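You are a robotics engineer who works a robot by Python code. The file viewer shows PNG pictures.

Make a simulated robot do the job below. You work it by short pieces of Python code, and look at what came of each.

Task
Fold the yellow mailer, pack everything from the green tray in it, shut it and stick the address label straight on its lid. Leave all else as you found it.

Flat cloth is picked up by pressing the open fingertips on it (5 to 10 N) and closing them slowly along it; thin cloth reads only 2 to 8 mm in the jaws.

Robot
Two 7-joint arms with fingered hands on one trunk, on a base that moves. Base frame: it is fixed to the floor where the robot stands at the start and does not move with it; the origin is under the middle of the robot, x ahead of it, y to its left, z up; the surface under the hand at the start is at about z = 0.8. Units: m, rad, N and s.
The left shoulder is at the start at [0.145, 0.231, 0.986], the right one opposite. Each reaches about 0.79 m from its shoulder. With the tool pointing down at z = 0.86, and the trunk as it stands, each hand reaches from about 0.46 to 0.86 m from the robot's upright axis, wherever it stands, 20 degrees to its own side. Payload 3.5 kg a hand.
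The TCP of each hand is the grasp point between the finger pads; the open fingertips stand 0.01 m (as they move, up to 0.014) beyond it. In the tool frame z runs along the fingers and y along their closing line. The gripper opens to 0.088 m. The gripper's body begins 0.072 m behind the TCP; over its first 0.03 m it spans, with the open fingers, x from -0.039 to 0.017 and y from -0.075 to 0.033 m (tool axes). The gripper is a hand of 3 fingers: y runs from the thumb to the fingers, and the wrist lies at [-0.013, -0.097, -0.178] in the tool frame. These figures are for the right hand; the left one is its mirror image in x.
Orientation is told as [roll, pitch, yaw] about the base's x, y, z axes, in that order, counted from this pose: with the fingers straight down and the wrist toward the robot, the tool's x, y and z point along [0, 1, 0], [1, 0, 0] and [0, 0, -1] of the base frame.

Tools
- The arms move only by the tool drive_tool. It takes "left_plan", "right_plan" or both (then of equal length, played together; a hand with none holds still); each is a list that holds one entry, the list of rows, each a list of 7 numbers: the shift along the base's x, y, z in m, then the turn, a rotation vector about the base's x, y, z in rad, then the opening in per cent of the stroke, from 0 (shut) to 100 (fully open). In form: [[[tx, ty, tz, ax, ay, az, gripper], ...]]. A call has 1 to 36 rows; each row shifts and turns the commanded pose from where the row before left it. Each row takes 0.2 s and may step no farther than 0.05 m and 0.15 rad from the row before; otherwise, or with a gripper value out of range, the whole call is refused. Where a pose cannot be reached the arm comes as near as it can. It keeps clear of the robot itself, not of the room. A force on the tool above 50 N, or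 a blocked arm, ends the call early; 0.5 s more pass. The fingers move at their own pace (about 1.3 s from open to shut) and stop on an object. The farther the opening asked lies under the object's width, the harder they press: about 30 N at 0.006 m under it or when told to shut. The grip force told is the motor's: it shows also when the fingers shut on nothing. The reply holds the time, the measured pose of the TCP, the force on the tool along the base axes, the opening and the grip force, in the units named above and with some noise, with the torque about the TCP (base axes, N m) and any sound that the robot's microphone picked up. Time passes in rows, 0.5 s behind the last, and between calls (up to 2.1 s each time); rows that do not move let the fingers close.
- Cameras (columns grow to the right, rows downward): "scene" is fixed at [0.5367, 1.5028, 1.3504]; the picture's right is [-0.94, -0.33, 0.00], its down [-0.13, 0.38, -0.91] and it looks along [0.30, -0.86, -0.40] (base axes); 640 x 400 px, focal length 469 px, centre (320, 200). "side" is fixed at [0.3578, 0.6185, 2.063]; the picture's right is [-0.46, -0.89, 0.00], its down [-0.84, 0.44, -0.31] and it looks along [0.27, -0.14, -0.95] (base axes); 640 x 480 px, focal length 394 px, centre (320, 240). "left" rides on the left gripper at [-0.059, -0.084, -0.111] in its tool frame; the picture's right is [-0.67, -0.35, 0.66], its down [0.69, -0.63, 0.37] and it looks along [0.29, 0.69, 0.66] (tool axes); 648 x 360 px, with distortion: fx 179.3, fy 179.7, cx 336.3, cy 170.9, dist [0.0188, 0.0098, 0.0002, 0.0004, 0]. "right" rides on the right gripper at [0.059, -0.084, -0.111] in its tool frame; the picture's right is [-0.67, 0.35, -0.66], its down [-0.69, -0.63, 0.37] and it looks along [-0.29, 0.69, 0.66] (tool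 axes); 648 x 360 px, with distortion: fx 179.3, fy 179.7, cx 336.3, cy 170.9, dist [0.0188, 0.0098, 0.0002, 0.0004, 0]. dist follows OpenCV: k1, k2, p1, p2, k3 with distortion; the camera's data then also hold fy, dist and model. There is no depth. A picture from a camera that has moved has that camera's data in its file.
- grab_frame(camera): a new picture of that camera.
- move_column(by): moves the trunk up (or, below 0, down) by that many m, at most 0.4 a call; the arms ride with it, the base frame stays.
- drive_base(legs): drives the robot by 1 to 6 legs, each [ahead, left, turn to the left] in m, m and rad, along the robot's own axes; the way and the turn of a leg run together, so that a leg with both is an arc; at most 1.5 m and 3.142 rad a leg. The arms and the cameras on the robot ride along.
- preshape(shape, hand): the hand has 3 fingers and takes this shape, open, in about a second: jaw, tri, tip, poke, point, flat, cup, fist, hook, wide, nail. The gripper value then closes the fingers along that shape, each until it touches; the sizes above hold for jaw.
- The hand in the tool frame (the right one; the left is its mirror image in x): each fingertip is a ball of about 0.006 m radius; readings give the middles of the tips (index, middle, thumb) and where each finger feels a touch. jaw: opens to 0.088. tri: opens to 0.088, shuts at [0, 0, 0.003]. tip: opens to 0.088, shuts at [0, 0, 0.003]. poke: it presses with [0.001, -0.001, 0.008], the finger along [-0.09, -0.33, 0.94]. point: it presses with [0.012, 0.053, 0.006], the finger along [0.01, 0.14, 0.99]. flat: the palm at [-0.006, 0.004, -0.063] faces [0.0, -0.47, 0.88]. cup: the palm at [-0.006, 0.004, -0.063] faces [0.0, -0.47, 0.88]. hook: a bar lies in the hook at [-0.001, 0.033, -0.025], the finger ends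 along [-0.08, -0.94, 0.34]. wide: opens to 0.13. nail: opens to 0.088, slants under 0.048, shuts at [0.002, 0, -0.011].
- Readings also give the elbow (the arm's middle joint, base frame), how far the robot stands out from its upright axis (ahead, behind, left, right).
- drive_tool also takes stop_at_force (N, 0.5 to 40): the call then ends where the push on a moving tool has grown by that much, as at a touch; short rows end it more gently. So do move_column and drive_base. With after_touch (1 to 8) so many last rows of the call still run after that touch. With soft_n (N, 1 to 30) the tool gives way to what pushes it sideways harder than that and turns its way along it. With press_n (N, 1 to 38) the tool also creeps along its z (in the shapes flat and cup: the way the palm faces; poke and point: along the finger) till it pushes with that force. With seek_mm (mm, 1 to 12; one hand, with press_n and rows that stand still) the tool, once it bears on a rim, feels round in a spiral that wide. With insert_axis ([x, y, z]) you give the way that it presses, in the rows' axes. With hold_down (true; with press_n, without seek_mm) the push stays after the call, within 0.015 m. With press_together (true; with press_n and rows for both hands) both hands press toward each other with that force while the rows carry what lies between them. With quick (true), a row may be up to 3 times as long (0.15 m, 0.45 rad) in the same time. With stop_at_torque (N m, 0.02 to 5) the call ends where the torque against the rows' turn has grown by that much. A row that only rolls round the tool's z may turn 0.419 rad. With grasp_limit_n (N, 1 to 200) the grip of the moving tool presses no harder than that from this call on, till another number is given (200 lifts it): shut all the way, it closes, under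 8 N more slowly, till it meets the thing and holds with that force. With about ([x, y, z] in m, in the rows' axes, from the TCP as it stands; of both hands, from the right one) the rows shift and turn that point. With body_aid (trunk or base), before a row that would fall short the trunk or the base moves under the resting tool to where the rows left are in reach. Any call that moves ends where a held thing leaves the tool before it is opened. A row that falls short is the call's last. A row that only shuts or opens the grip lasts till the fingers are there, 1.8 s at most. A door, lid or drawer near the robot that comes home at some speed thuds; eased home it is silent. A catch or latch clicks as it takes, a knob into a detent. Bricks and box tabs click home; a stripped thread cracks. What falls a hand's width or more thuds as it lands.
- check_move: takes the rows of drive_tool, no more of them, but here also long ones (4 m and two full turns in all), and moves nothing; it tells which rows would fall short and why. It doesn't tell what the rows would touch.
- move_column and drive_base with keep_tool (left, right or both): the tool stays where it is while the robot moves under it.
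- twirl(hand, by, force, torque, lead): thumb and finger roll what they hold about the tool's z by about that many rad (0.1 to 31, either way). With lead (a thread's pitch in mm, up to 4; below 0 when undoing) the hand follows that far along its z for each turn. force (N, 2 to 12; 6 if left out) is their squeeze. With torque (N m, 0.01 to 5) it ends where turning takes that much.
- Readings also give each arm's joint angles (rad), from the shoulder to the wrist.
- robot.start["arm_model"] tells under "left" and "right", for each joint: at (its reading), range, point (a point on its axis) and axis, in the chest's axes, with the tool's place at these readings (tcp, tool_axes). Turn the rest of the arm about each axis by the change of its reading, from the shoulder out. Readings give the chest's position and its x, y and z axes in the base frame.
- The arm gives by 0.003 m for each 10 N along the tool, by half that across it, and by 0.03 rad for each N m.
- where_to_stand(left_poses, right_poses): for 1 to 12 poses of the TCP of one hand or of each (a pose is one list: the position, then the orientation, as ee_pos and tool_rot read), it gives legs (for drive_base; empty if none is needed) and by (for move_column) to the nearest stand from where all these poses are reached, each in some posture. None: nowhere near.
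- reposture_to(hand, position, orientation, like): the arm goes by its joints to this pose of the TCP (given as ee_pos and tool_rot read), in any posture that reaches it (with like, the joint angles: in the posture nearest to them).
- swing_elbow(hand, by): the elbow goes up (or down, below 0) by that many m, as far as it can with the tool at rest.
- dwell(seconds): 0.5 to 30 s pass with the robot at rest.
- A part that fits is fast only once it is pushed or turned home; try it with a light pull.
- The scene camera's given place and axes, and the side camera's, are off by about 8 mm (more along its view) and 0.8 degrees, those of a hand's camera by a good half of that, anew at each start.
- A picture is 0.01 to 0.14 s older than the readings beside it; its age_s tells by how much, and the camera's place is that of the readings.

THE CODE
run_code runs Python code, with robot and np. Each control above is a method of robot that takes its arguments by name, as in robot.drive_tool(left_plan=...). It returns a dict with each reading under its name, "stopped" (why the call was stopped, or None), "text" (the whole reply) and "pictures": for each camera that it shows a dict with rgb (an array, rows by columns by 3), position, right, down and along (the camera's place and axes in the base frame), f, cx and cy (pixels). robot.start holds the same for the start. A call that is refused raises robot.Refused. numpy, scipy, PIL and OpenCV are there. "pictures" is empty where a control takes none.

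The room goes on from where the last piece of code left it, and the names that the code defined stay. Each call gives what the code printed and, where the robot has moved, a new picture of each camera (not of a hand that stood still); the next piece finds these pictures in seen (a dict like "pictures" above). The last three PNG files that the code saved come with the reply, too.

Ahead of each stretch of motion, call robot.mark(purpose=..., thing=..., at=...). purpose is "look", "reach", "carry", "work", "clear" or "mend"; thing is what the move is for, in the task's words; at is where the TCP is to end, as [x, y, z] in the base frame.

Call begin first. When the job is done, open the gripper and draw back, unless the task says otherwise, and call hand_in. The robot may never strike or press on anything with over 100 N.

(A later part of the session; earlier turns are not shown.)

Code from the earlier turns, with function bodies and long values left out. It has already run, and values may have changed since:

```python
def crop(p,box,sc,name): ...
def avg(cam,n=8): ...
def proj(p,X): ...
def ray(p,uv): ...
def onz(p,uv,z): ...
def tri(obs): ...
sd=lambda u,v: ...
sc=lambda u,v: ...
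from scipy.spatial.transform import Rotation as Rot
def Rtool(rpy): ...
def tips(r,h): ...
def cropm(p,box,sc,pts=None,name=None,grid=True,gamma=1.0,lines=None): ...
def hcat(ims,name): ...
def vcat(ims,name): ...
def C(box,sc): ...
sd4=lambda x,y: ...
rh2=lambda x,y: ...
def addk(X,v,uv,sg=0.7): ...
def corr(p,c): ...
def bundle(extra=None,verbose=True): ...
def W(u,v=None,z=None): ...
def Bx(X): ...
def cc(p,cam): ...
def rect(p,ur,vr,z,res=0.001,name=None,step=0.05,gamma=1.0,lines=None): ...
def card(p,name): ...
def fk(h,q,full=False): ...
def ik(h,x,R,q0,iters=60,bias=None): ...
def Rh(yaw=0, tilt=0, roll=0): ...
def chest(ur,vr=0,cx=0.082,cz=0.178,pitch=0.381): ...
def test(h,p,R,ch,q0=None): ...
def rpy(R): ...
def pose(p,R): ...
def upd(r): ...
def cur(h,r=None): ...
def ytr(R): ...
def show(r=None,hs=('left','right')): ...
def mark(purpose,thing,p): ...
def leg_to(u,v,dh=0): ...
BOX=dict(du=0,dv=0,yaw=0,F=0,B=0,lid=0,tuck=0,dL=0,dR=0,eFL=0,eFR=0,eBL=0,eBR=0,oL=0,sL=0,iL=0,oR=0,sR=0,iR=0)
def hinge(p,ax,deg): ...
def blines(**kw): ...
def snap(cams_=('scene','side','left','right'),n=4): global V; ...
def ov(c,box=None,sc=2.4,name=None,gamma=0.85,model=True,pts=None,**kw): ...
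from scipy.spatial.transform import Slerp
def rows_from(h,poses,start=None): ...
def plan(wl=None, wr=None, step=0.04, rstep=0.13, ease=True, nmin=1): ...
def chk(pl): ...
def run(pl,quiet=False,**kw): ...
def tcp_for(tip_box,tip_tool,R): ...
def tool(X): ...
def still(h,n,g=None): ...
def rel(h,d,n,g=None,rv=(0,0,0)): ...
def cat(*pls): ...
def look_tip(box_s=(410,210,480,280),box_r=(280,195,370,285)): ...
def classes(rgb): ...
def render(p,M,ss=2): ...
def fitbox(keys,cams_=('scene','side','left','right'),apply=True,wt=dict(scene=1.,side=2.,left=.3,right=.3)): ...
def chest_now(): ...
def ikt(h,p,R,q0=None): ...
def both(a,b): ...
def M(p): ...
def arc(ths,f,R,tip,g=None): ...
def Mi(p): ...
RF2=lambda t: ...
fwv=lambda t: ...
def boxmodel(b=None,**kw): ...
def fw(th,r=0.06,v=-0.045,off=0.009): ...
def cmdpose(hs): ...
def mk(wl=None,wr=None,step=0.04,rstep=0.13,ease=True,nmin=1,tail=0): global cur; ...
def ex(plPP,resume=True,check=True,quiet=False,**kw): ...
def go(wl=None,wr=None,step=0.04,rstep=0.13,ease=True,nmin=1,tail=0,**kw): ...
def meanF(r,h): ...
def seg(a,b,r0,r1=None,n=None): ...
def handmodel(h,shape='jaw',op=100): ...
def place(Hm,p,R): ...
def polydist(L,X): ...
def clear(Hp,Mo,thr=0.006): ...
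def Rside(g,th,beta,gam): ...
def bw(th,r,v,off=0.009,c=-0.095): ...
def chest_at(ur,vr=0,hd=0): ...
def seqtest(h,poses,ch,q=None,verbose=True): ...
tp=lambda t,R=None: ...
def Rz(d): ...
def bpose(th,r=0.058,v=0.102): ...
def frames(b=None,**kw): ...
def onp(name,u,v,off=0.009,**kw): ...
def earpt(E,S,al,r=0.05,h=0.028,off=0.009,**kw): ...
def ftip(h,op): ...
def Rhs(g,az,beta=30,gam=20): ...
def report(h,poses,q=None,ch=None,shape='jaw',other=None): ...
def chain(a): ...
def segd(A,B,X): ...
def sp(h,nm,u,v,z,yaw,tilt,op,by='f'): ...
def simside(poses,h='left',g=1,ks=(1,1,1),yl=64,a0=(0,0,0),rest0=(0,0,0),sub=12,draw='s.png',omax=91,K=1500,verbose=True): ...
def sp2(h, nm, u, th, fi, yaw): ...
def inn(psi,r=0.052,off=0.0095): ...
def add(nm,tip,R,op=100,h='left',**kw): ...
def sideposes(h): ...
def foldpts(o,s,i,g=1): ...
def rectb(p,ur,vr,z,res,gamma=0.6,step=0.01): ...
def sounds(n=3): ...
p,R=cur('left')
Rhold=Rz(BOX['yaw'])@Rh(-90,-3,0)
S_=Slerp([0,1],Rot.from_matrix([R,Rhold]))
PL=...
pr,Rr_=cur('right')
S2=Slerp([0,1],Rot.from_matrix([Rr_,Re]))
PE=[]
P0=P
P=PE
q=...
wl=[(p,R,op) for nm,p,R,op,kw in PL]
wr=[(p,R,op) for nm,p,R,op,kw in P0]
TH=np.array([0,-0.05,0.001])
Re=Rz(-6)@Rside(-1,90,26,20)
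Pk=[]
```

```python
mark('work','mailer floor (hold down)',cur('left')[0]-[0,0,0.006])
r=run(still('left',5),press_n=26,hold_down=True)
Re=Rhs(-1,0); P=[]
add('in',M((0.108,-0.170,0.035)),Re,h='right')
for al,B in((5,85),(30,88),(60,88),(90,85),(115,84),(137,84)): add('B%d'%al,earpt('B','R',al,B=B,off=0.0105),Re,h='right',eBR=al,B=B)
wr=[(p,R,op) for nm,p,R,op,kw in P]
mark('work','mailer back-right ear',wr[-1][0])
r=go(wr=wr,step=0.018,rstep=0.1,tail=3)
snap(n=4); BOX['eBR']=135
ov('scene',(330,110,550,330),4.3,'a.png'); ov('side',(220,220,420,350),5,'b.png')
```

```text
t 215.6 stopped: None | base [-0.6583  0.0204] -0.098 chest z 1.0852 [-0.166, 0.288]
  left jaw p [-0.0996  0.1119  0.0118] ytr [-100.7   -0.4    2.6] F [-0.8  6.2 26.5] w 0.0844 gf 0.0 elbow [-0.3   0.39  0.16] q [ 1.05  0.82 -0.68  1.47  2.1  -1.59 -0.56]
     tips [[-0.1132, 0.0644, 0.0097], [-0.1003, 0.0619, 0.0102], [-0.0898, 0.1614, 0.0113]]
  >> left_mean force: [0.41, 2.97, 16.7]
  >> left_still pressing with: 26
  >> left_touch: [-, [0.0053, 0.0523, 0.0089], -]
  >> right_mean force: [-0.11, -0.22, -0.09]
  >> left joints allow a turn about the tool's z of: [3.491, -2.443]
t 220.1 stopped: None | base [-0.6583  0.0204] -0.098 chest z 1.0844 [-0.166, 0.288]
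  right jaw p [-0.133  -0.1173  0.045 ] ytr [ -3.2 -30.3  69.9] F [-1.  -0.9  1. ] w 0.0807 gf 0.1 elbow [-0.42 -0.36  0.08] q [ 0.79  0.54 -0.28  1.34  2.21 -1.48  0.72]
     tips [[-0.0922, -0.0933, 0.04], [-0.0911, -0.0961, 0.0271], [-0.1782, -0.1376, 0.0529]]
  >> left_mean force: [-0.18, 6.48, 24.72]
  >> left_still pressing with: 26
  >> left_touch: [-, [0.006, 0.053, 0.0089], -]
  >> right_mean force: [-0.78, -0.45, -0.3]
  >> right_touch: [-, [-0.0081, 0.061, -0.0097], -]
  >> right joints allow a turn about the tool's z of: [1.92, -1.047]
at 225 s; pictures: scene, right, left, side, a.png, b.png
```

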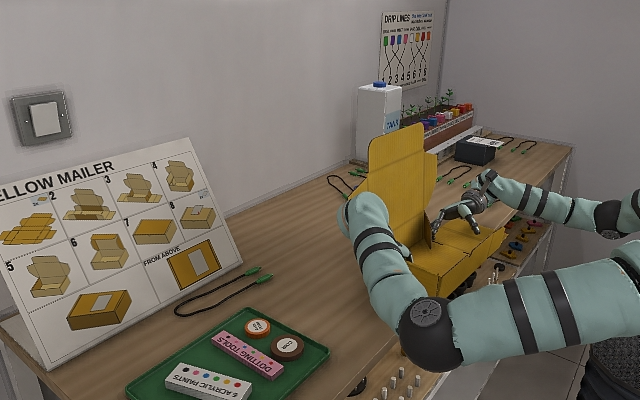

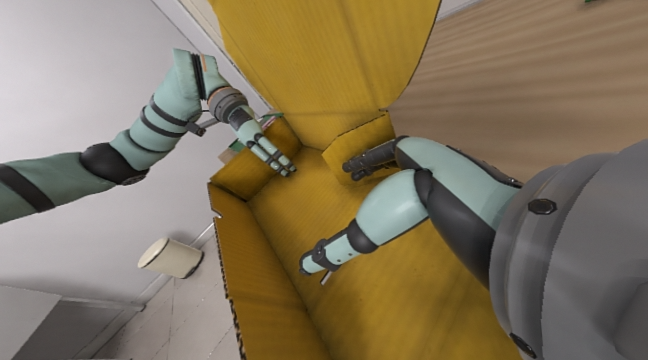

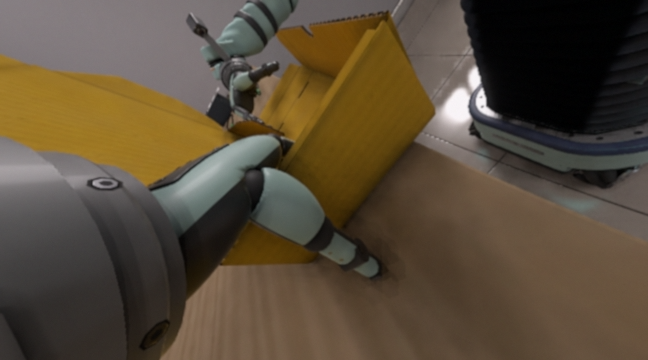

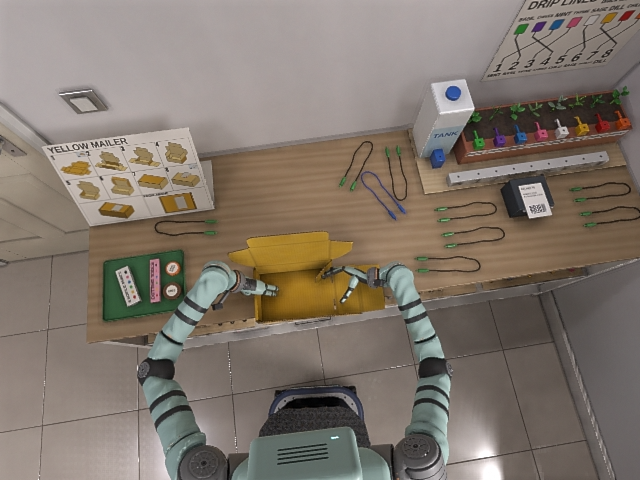

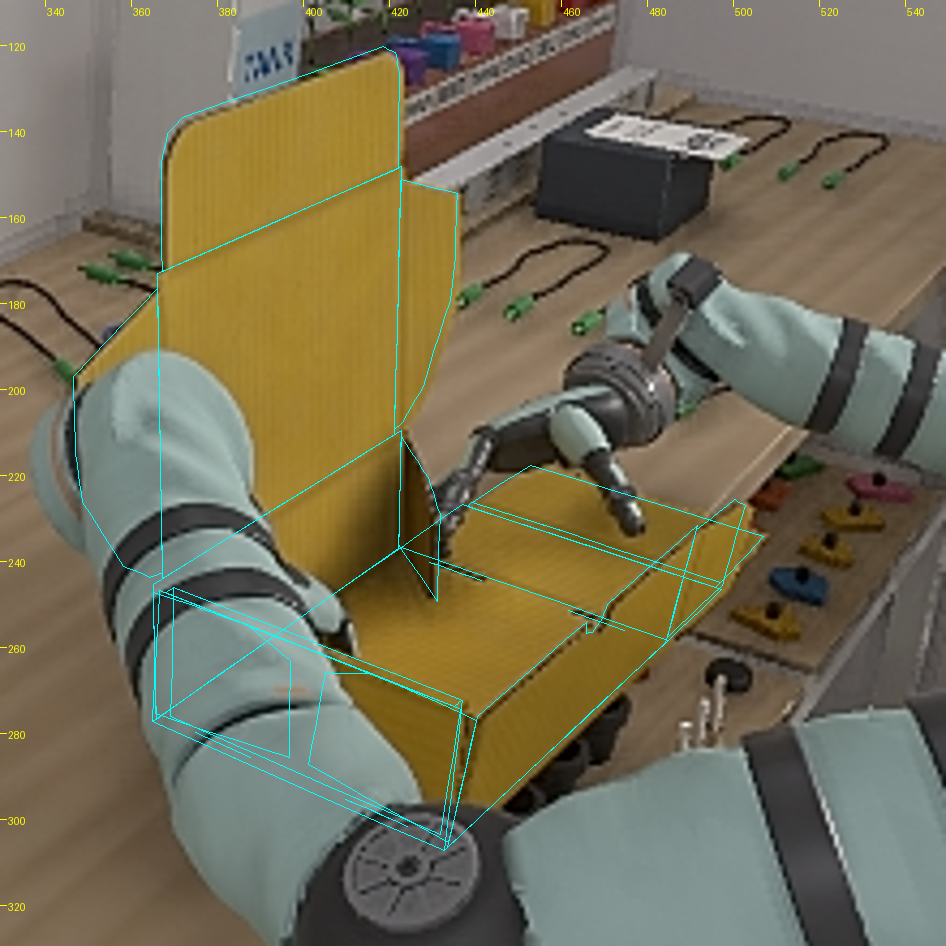

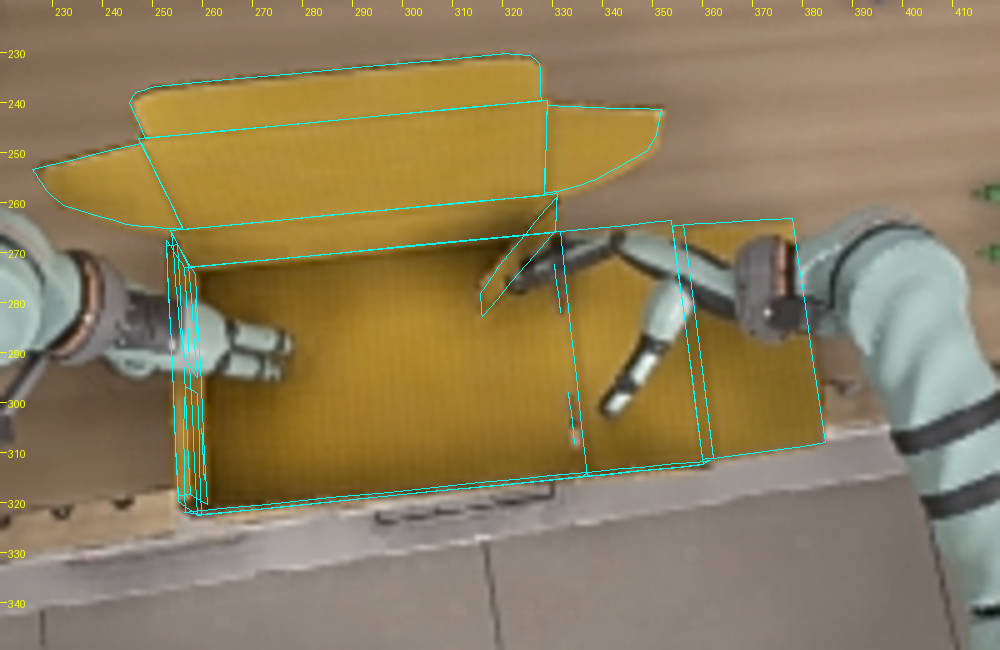

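```python
BOX.update(eBR=68); P=[]
add('r1',earpt('B','R',100,off=0.011),Rhs(-1,0),h='right',eBR=100)
add('r2',earpt('B','R',70,r=0.056,off=0.014),Rhs(-1,3),h='right')
add('out',M((-0.012,-0.198,0.040)),Rhs(-1,9),h='right'); add('out2',M((-0.082,-0.220,0.038)),Rhs(-1,16),h='right'); add('out3',M((-0.108,-0.195,0.036)),Rhs(-1,21),h='right')
for al,Fa,az in((-10,85,24),(25,88,24),(60,88,18),(90,85,10),(115,84,2),(138,84,0)): add('F%d'%al,earpt('F','R',al,F=Fa,off=0.0105),Rhs(-1,az),h='right',eFR=max(al,0),F=Fa)
q=report('right',P)
wr=[(p,R,op) for nm,p,R,op,kw in P]
mark('reach','mailer front-right ear',wr[5][0])
r=go(wr=wr[:6],step=0.028,rstep=0.12,quiet=True)
mark('work','mailer front-right ear',wr[-1][0])
r=go(wr=wr[6:],step=0.016,rstep=0.1,tail=3)
snap(n=4); BOX['eFR']=135
ov('scene',(330,110,550,330),4.3,'a.png'); ov('side',(220,220,420,350),5,'b.png')
```

```text
r1 p [-0.143 -0.149  0.046] e 0.0 [ 0.74  0.6  -0.24  1.37  2.27 -1.52  0.72] elb [-0.43 -0.38  0.07] m 0.59 {'index-eBR': 2} 
r2 p [-0.142 -0.177  0.046] e 0.0 [ 0.7   0.64 -0.2   1.38  2.29 -1.52  0.71] elb [-0.44 -0.39  0.07] m 0.58 {'index-eBR': 3} 
out p [-0.193 -0.216  0.051] e 0.0 [ 0.47  0.75 -0.09  1.64  2.28 -1.42  0.76] elb [-0.51 -0.43  0.07] m 0.59 {} 
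out2 p [-0.265 -0.228  0.049] e 0.0 [ 0.14  0.8   0.05  1.96  2.19 -1.26  0.79] elb [-0.61 -0.44  0.06] m 0.55 {} 
out3 p [-0.29  -0.197  0.047] e 0.0 [ 0.01  0.75  0.04  2.15  1.98 -1.11  0.88] elb [-0.64 -0.43  0.05] m 0.37 {} 
F-10 p [-0.282 -0.167  0.04 ] e 0.0 [ 0.04  0.69 -0.04  2.19  1.78 -1.03  0.98] elb [-0.64 -0.42  0.04] m 0.32 {'index-eFR': 3} 
F25 p [-0.25  -0.171  0.043] e 0.0 [ 0.14  0.69 -0.06  2.1   1.8  -1.04  0.98] elb [-0.61 -0.42  0.04] m 0.41 {'index-eFR': 0} 
F60 p [-0.222 -0.162  0.043] e 0.0 [ 0.3   0.7  -0.13  1.95  1.92 -1.12  0.92] elb [-0.56 -0.42  0.04] m 0.56 {'index-eFR': 1} 
F90 p [-0.209 -0.146  0.046] e 0.0 [ 0.43  0.69 -0.2   1.83  2.05 -1.22  0.85] elb [-0.52 -0.41  0.05] m 0.69 {'index-eFR': 1} 
F115 p [-0.206 -0.13   0.047] e 0.0 [ 0.54  0.68 -0.26  1.72  2.17 -1.34  0.8 ] elb [-0.49 -0.41  0.06] m 0.7 {'index-eFR': 2} 
F138 p [-0.213 -0.113  0.046] e 0.0 [ 0.55  0.66 -0.29  1.74  2.15 -1.33  0.81] elb [-0.49 -0.4   0.05] m 0.71 {'index-eFR': 3, 'middle-eFR': 4} 
t 231.8 stopped: None | base [-0.6582  0.0204] -0.098 chest z 1.086 [-0.166, 0.288]
  right jaw p [-0.2133 -0.1129  0.045 ] ytr [ -2.6 -29.5  69.8] F [-0.4 -1.  -0.2] w 0.0814 gf 0.1 elbow [-0.49 -0.4   0.05] q [ 0.55  0.63 -0.27  1.73  2.14 -1.37  0.82]
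     tips [[-0.1697, -0.0882, 0.0408], [-0.1702, -0.0923, 0.0275], [-0.2586, -0.1331, 0.0528]]
  >> left_mean force: [-0.25, 5.62, 25.59]
  >> left_still pressing with: 26
  >> left_touch: [-, [0.0061, 0.0535, 0.011], -]
  >> right_mean force: [-0.06, -0.9, 0.4]
  >> right_touch: [[0.0056, 0.0476, 0.007], -, -]
  >> right joints allow a turn about the tool's z of: [1.92, -1.222]
at 234 s; pictures: scene, right, side, a.png, b.png
```

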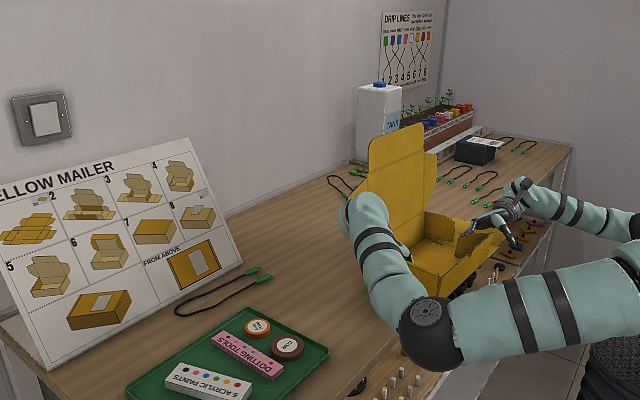

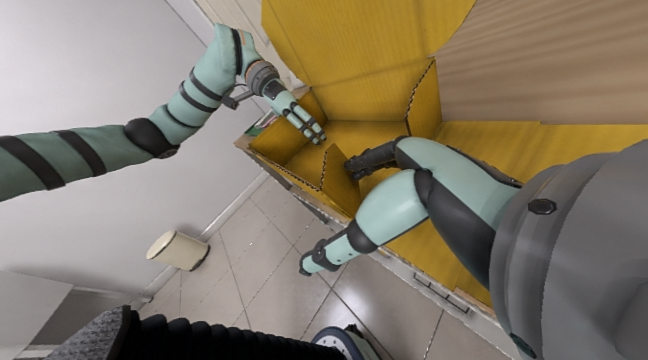

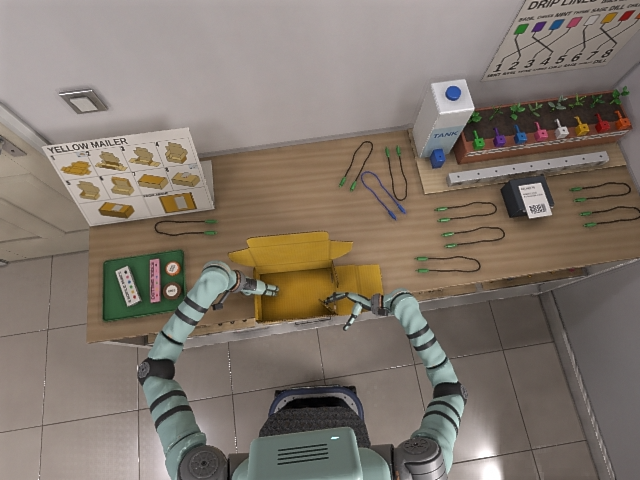

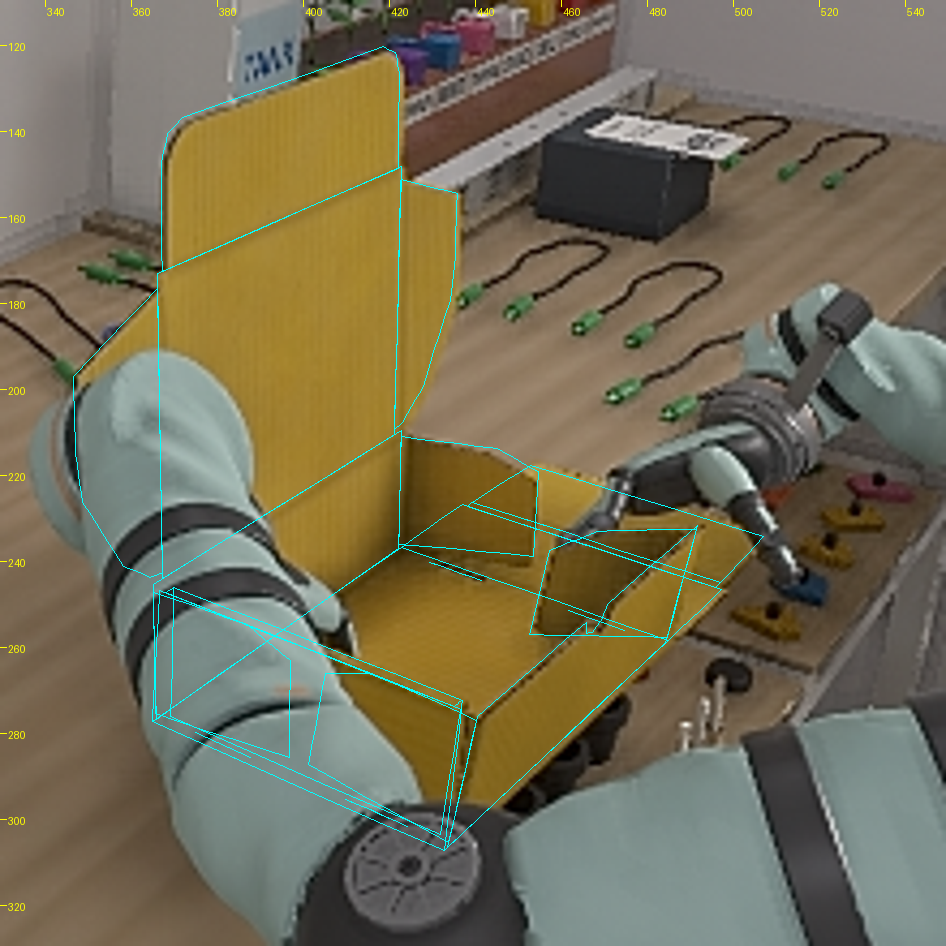

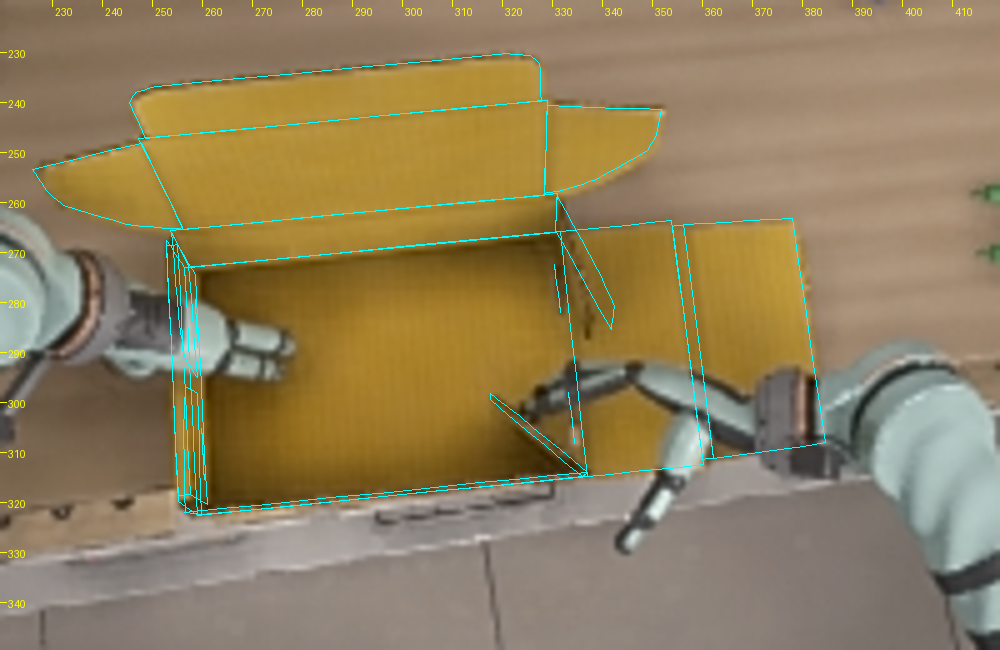

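```python
BOX.update(eBR=80,eFR=76); P=[]
add('r1',earpt('F','R',100,off=0.011),Rhs(-1,3),h='right',eFR=100)
add('r2',earpt('F','R',68,r=0.056,off=0.014),Rhs(-1,12),h='right')
PS=sideposes('right'); Ru=PS[0][2]; S_=Slerp([0,1],Rot.from_matrix([Rhs(-1,12),Ru]))
add('r3',M((-0.080,-0.212,0.046)),S_(0.38).as_matrix(),90,h='right')
add('r4',M((-0.108,-0.250,0.026)),S_(0.8).as_matrix(),80,h='right')
for x in(sp('right','pre1',-0.110,0.260,-0.008,55,69,76),sp('right','pre2',-0.094,0.258,-0.029,55,70,75)): P.append((*x,{}))
kws=[{},dict(oR=9,sR=4,iR=4),dict(oR=28,sR=8,iR=7),dict(oR=50,sR=10,iR=8),dict(oR=65,sR=10,iR=9),dict(oR=75,sR=14,iR=14),dict(oR=88,sR=14,iR=14),dict(oR=94,sR=19,iR=19),dict(oR=92,sR=40,iR=38),dict(oR=89,sR=57,iR=53),dict(oR=89,sR=62,iR=72),dict(oR=89,sR=65,iR=90),dict(oR=89,sR=65,iR=110)]
for k in kws[5:]: k.update(eFR=90,eBR=90)
othL=place(handmodel('left','jaw',100),*cur('left'))
q=report('right',P+[(*x,k) for x,k in zip(PS,kws)],other=othL)
```

```text
r1 p [-0.205 -0.143  0.047] e 0.0 [ 0.52  0.67 -0.22  1.71  2.17 -1.37  0.8 ] elb [-0.5  -0.41  0.05] m 0.69 {'index-eFR': 2}  hands 175
r2 p [-0.214 -0.168  0.046] e 0.0 [ 0.38  0.7  -0.14  1.83  2.07 -1.25  0.85] elb [-0.54 -0.42  0.05] m 0.68 {}  hands 207
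r3 p [-0.257 -0.22   0.032] e 0.0 [ 0.08  0.53  0.15  1.97  2.1  -1.22  0.11] elb [-0.63 -0.38  0.02] m 0.54 {}  hands 275
r4 p [-0.268 -0.257 -0.007] e 0.0 [ 0.03  0.24  0.36  1.78  2.41 -1.48 -0.78] elb [-0.64 -0.31 -0.01] m 0.45 {}  hands 319
pre1 p [-0.26  -0.268 -0.043] e 0.0 [ 0.11  0.18  0.43  1.52  2.6  -1.72 -1.16] elb [-0.62 -0.29 -0.02] m 0.26 {}  hands 330
pre2 p [-0.243 -0.267 -0.064] e 0.0 [ 0.17  0.18  0.43  1.38  2.62 -1.77 -1.23] elb [-0.6  -0.29 -0.02] m 0.24 {}  hands 326
under p [-0.21  -0.265 -0.063] e 0.0 [ 0.27  0.19  0.43  1.28  2.58 -1.75 -1.25] elb [-0.57 -0.3  -0.02] m 0.28 {}  hands 313
l1 p [-0.209 -0.258 -0.023] e 0.0 [ 0.24  0.18  0.42  1.47  2.52 -1.65 -1.16] elb [-0.58 -0.29 -0.02] m 0.34 {'index-iR': 0, 'middle-iR': 4}  hands 302
l2 p [-0.205 -0.235  0.015] e 0.0 [ 0.22  0.15  0.39  1.64  2.43 -1.53 -1.08] elb [-0.58 -0.28 -0.02] m 0.44 {'index-iR': 2}  hands 281
l3 p [-0.193 -0.206  0.048] e 0.0 [ 0.25  0.09  0.35  1.74  2.34 -1.45 -1.04] elb [-0.57 -0.27 -0.02] m 0.5 {}  hands 256
l4 t74 o64 p [-0.176 -0.177  0.07 ] e 0.0 [ 0.3   0.03  0.32  1.76  2.27 -1.38 -1.04] elb [-0.56 -0.25 -0.02] m 0.43 {'index-iR': -1}  hands 230
l5 t75 o75 p [-0.165 -0.154  0.085] e 0.0 [ 0.34  0.02  0.28  1.76  2.23 -1.36 -1.02] elb [-0.54 -0.24 -0.02] m 0.42 {'index-iR': 0}  hands 210
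l6 t69 o85 p [-0.156 -0.128  0.095] e 0.0 [ 0.41  0.08  0.2   1.77  2.13 -1.34 -0.89] elb [-0.52 -0.26 -0.01] m 0.48 {'index-iR': 2}  hands 186
t1 t54 o88 p [-0.149 -0.111  0.094] e 0.0 [ 0.56  0.27  0.06  1.72  2.07 -1.42 -0.65] elb [-0.48 -0.31  0.01] m 0.68 {'index-iR': -1, 'middle-iR': 1}  hands 158
t2 t32 o81 p [-0.138 -0.101  0.081] e 0.0 [ 0.8   0.46 -0.15  1.58  2.09 -1.62 -0.46] elb [-0.41 -0.34  0.07] m 0.77 {'index-iR': 3, 'middle-iR': 3}  hands 129
t3 t12 o69 p [-0.131 -0.1    0.065] e 0.0 [ 1.    0.53 -0.36  1.5   2.05 -1.78 -0.32] elb [-0.37 -0.35  0.11] m 0.81 {'index-iR': 2, 'middle-iR': 1, 'thumb-oR': 1, 'thumb-sR': 3}  hands 118
t4 t3 o53 p [-0.131 -0.105  0.05 ] e 0.0 [ 1.05  0.54 -0.45  1.5   1.98 -1.83 -0.24] elb [-0.36 -0.35  0.13] m 0.88 {'index-iR': 1, 'middle-iR': 1, 'thumb-oR': 0, 'thumb-sR': 1}  hands 120
t5 t-1 o34 p [-0.132 -0.113  0.04 ] e 0.0 [ 1.07  0.56 -0.49  1.49  1.96 -1.86 -0.21] elb [-0.36 -0.35  0.13] m 0.9 {'index-iR': 0, 'middle-iR': -1, 'thumb-oR': 0, 'thumb-sR': 2}  hands 123
t6 t-2 o16 p [-0.132 -0.121  0.036] e 0.0 [ 1.06  0.57 -0.49  1.49  1.96 -1.87 -0.22] elb [-0.36 -0.35  0.13] m 0.9 {'index-iR': 1, 'middle-iR': 1, 'thumb-oR': 0}  hands 131
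at 234 s; pictures: none, as the robot has not moved
```

```python
wr=[(p,R,op) for nm,p,R,op,kw in P]; ws=[(p,R,op) for nm,p,R,op in PS]
mark('reach','mailer right side wall',ws[0][0])
r=go(wr=wr+ws[:1],step=0.02,rstep=0.13)
mark('work','mailer right side wall (raise, tip inner wall)',ws[7][0])
r=go(wr=ws[1:8],step=0.013,rstep=0.08)
BOX.update(oR=92,sR=20,iR=20,eFR=90,eBR=90)
snap(n=4); fitbox(['du','dv','yaw','oR','sR'],cams_=('scene','side','right'))
ov('scene',(330,110,550,330),4.3,'a.png'); ov('side',(220,220,420,350),5,'b.png'); ov('right',(60,40,420,340),3,'c.png',gamma=0.7)
```

```text
t 238.8 stopped: None | base [-0.6583  0.0204] -0.098 chest z 1.0864 [-0.166, 0.288]
  right jaw p [-0.2111 -0.2663 -0.0639] ytr [52.4 69.8  0.1] F [0.9 0.4 0.7] w 0.0652 gf 0.0 elbow [-0.57 -0.3  -0.02] q [ 0.28  0.18  0.45  1.27  2.58 -1.78 -1.22]
     tips [[-0.2056, -0.2507, -0.0284], [-0.1935, -0.2591, -0.0282], [-0.2166, -0.2748, -0.1026]]
  >> left_still pressing with: 26
  >> left_touch: [-, [0.0059, 0.0529, 0.0089], -]
  >> right joints allow a turn about the tool's z of: [3.142, -2.793]
t 244.2 stopped: None | base [-0.6583  0.0204] -0.098 chest z 1.0864 [-0.166, 0.288]
  right jaw p [-0.1484 -0.1128  0.0955] ytr [68.6 54.1 -0.1] F [-0.9 -0.9  0.4] w 0.0786 gf 0.0 elbow [-0.48 -0.36  0.03] q [ 0.56  0.5  -0.13  1.73  2.19 -1.14 -0.8 ]
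     tips [[-0.143, -0.084, 0.1303], [-0.1286, -0.0891, 0.1304], [-0.1575, -0.1352, 0.0572]]
  >> left_still pressing with: 26
  >> left_touch: [-, [0.0061, 0.0526, 0.0099], -]
  >> right_touch: [[0.006, 0.0449, 0.008], -, -]
  >> right joints allow a turn about the tool's z of: [2.443, -3.665]
fit {'du': -0.1252, 'dv': -0.0082, 'yaw': -2.8915, 'oR': 90.9172, 'sR': 26.3442} cost 2135 -> 1534
at 244 s; pictures: scene, right, side, a.png, b.png, c.png
```

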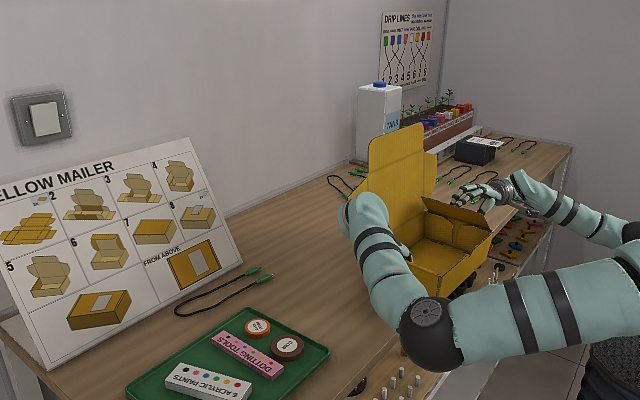

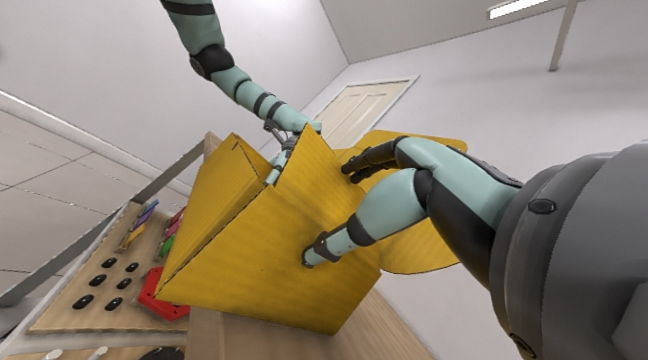

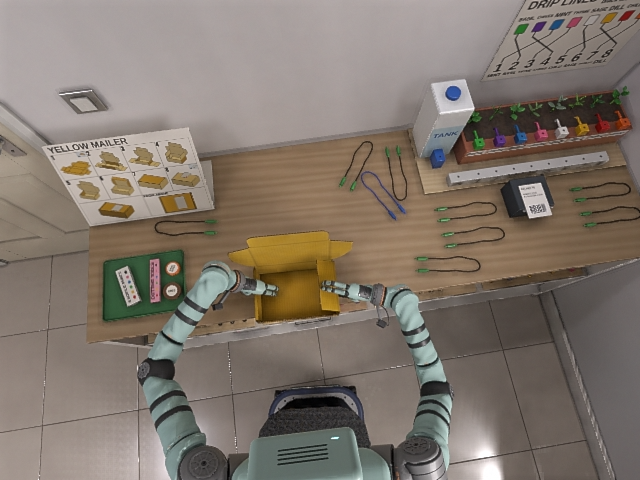

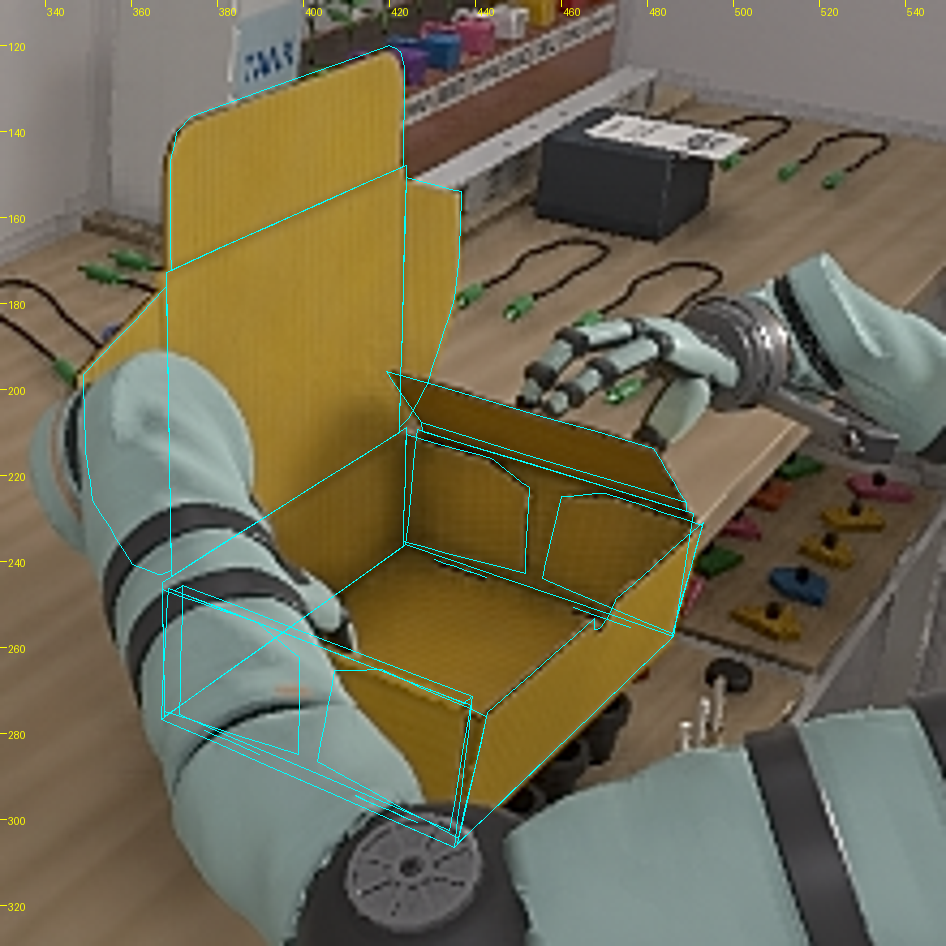

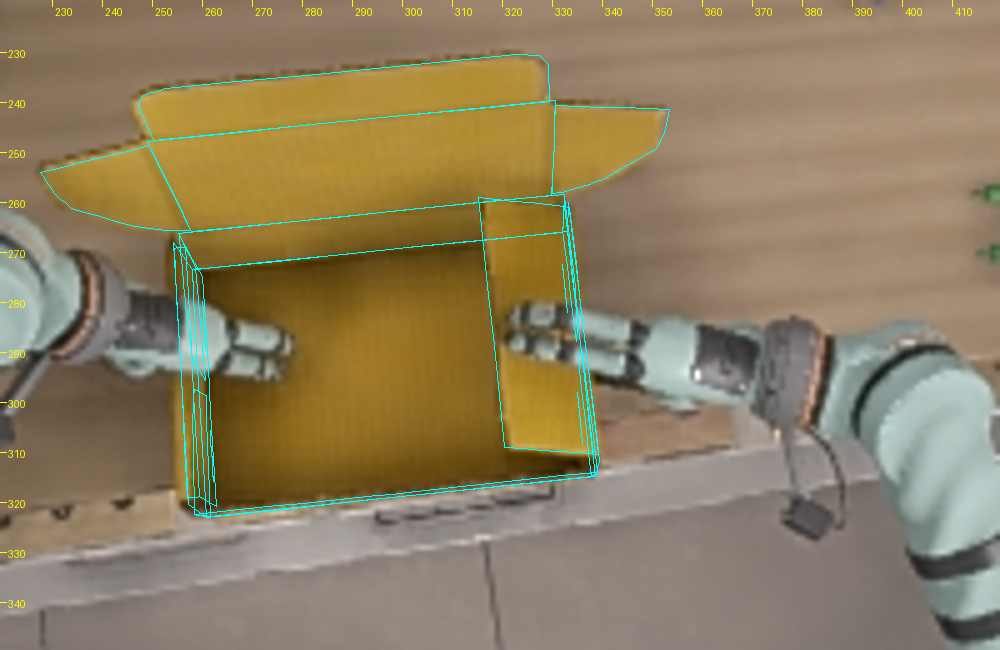

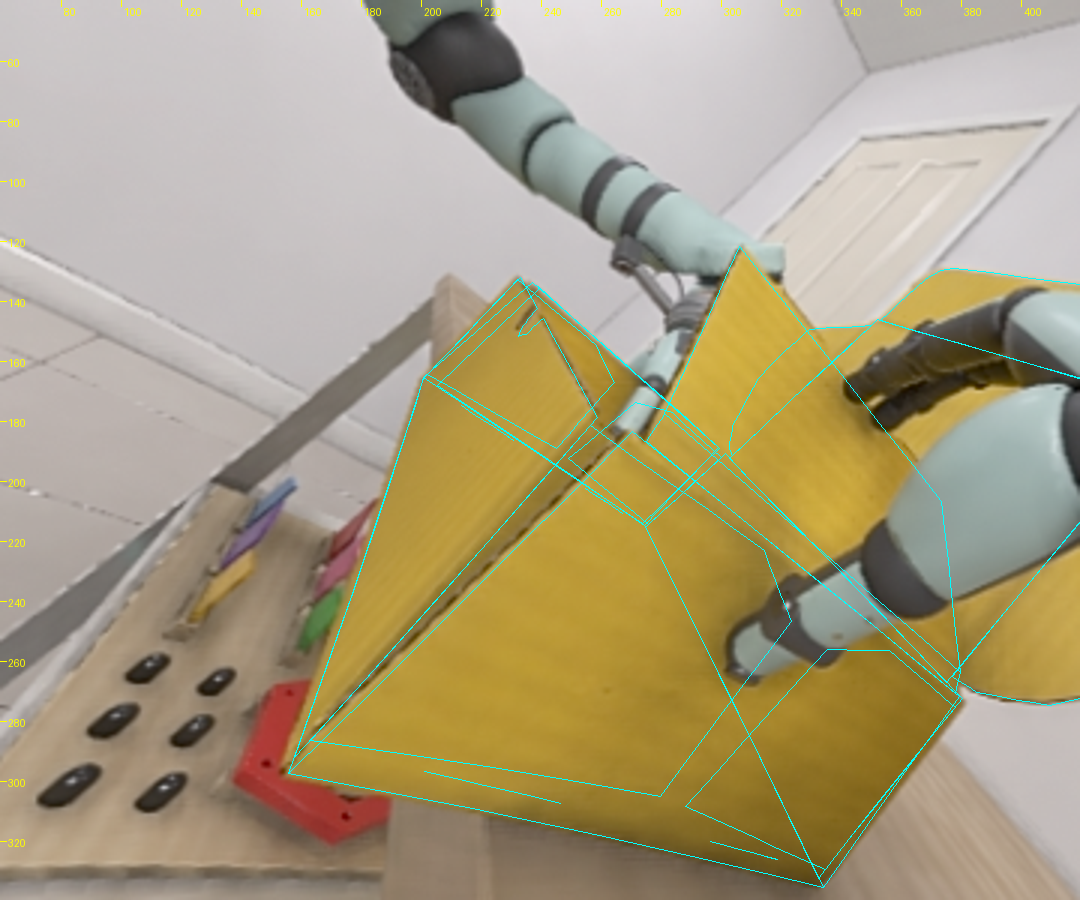

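```python
BOX.update(dv=-0.004,du=-0.1245,yaw=-3.0)
PS=sideposes('right'); ws=[(p,R,op) for nm,p,R,op in PS]
def Rroll(g,roll,tilt): return Rz(BOX['yaw'])@Rot.from_euler('y',-roll,degrees=True).as_matrix()@Rh(-g*90,tilt,0)
wx=[(M((0.006,-0.111,0.040)),Rroll(-1,12,-1),34),(M((0.012,-0.119,0.031)),Rroll(-1,26,-3),18)]
fin=(M((0.014,-0.122,0.025)),Rroll(-1,34,-4),0)
othL=place(handmodel('left','jaw',100),*cur('left'))
report('right',[('t4',*ws[10],dict(oR=89,sR=62,iR=72)),('a',*wx[0],dict(oR=89,sR=65,iR=90)),('b',*wx[1],dict(oR=89,sR=65,iR=108)),('fin',fin[0],fin[1],12,dict(oR=90,sR=70,iR=112))],other=othL)
mark('work','mailer right inner wall (roll in)',wx[1][0])
r=go(wr=ws[8:11]+wx,step=0.005,rstep=0.07,stop_at_force=8,grasp_limit_n=9)
BOX.update(oR=90,sR=65,iR=108)
snap(n=4)
ov('scene',(380,180,520,320),6.5,'a.png'); ov('right',(180,40,460,300),3.6,'c.png',gamma=0.7)
```

```text
t4 p [-0.132 -0.106  0.05 ] e 0.0 [ 1.15  0.71 -0.7   1.5   2.07 -1.57 -0.34] elb [-0.35 -0.38  0.17] m 0.79 {'index-iR': 1, 'middle-iR': 1, 'thumb-oR': 0, 'thumb-sR': 1}  hands 121
a p [-0.124 -0.115  0.04 ] e 0.0 [ 1.09  0.74 -0.69  1.65  1.82 -1.47 -0.38] elb [-0.37 -0.39  0.16] m 0.87 {'index-iR': -2, 'middle-iR': -1, 'thumb-oR': 1, 'thumb-sR': 2}  hands 125
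b p [-0.119 -0.123  0.031] e 0.0 [ 0.97  0.76 -0.66  1.81  1.51 -1.33 -0.43] elb [-0.39 -0.4   0.13] m 0.7 {'index-iR': -3, 'middle-iR': -2, 'thumb-oR': 2, 'thumb-sR': 3}  hands 130
fin p [-0.117 -0.127  0.025] e 0.0 [ 0.89  0.75 -0.64  1.89  1.32 -1.24 -0.46] elb [-0.41 -0.41  0.12] m 0.63 {'index-eBR': 1, 'index-iR': 0, 'index-table': 14, 'middle-eBR': 1, 'middle-oR': 4, 'middle-iR': -1, 'thumb-oR': 3, 'thumb-sR': 3, 'palm-eFR': 1, 'palm-oR': 0, 'palm-sR': -5, 'palm-iR': -5}  hands 132
STOP: stopped in row 24 (right hand): the force on the tool changed by as much as was asked; the commanded pose now lies on the row's line, as far along as the tool got
t 249.9 stopped: stopped in row 24 (right hand): the force on the tool changed by as much as was asked; the commanded pose now lies on the row's line, as far along as the tool got | base [-0.6582  0.0204] -0.098 chest z 1.0863 [-0.167, 0.288]
  right jaw p [-0.1209 -0.1213  0.0341] ytr [ 87.   -2.6 -26.2] F [-2.   3.   1.1] w 0.0234 gf 9.2 elbow [-0.39 -0.4   0.13] q [ 0.95  0.74 -0.62  1.82  1.51 -1.36 -0.43]
     tips [[-0.1231, -0.104, 0.0289], [-0.1107, -0.1044, 0.0354], [-0.1225, -0.1349, 0.0335]]
  >> left_still pressing with: 26
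  >> left_touch: [-, [0.006, 0.0534, 0.0097], -]
  >> right_touch: [[0.0049, 0.0141, 0.0047], [-0.0086, 0.0119, 0.0042], [0.0002, -0.0086, 0.001]]
  >> right joints allow a turn about the tool's z of: [2.094, -4.014]
  >> stopped in row 24 (right hand): the force on the tool changed by as much as was asked; the commanded pose now lies on the row's line, as far along as the tool got
at 250 s; pictures: scene, right, side, a.png, c.png
```

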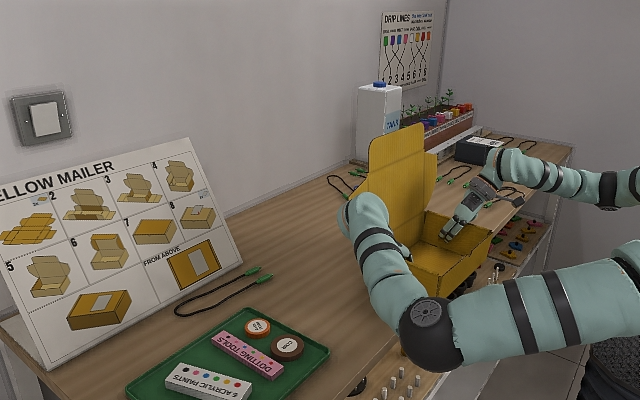

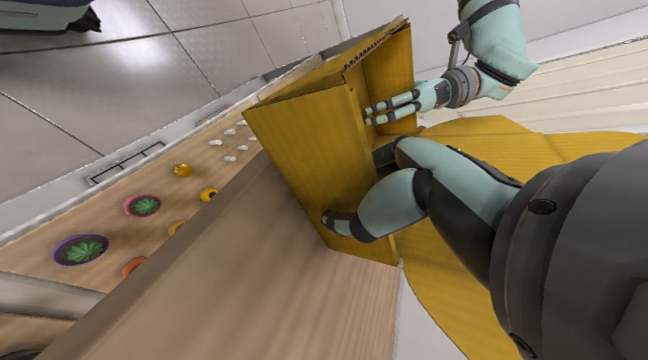

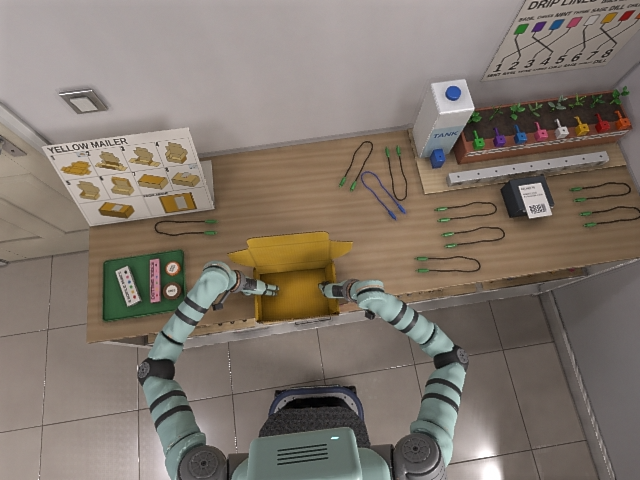

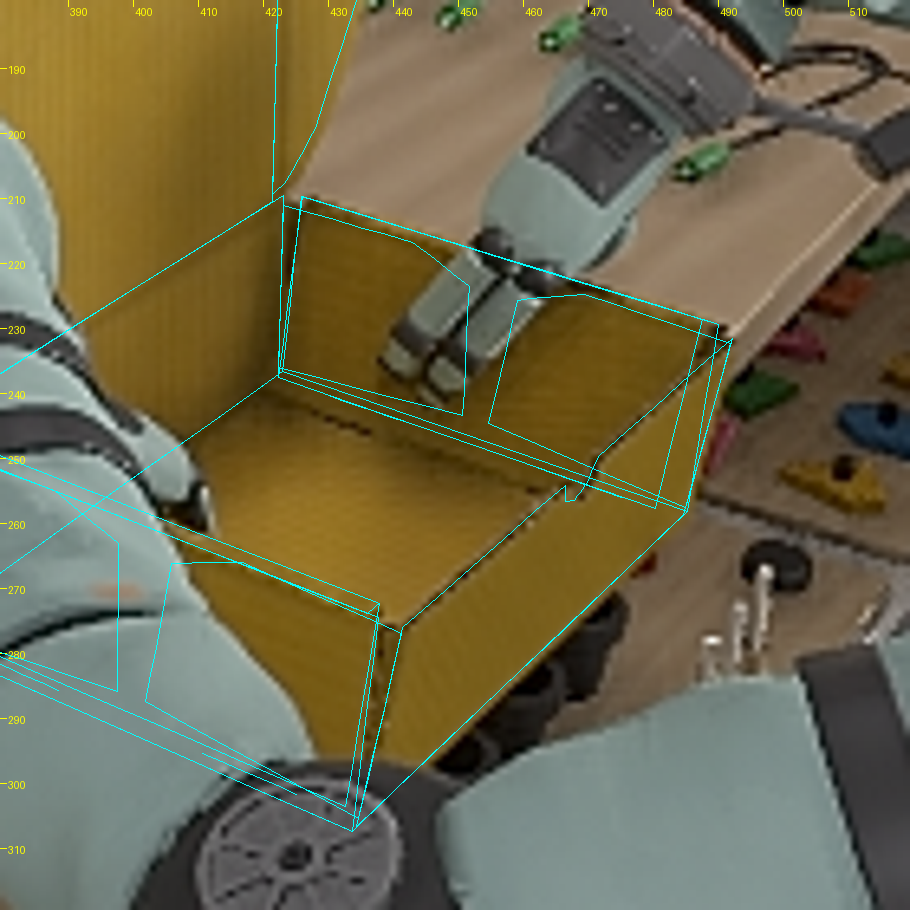

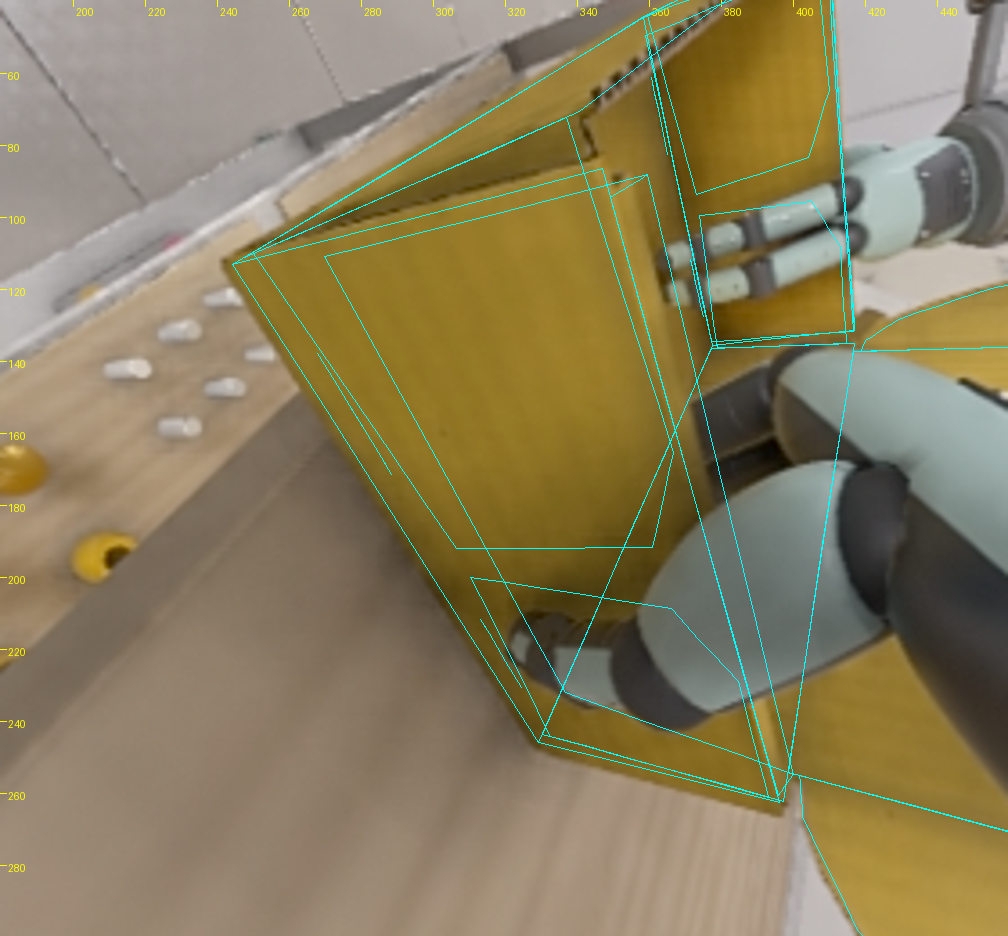

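```python
p,R=cur('right'); tgt=M((0.012,-0.1215,0.033))
mark('work','mailer right inner wall (pinch tabs home)',tgt)
r=go(wr=[(tgt,Rroll(-1,31,-4),0)],step=0.0015,rstep=0.03,tail=3,grasp_limit_n=24)
BOX.update(oR=90,sR=75,iR=105)
snap(n=6)
ov('scene',(380,180,520,320),6.5,'a.png',model=False); ov('right',(180,40,460,300),3.6,'c.png',gamma=0.7)
```

```text
t 251.8 stopped: None | base [-0.6582  0.0204] -0.098 chest z 1.0864 [-0.167, 0.288]
  right jaw p [-0.1186 -0.1246  0.0341] ytr [ 86.4  -3.9 -30.9] F [-2.5 -1.6  1. ] w 0.0089 gf 23.5 elbow [-0.4  -0.41  0.12] q [ 0.92  0.74 -0.62  1.88  1.39 -1.33 -0.42]
     tips [[-0.1242, -0.1168, 0.0256], [-0.1081, -0.1167, 0.0365], [-0.1203, -0.1324, 0.0328]]
  >> left_mean force: [0.11, 2.77, 27.03]
  >> left_still pressing with: 26
  >> left_touch: [-, [0.0059, 0.0514, 0.0086], -]
  >> right_mean force: [-0.03, 0.51, 1.88]
  >> right_touch: [[0.0093, 0.0048, 0.0026], [-0.0103, 0.0051, 0.0024], [0.0015, -0.0042, 0.0009]]
  >> right joints allow a turn about the tool's z of: [1.745, -4.712]
at 252 s; pictures: scene, right, side, a.png, c.png
```

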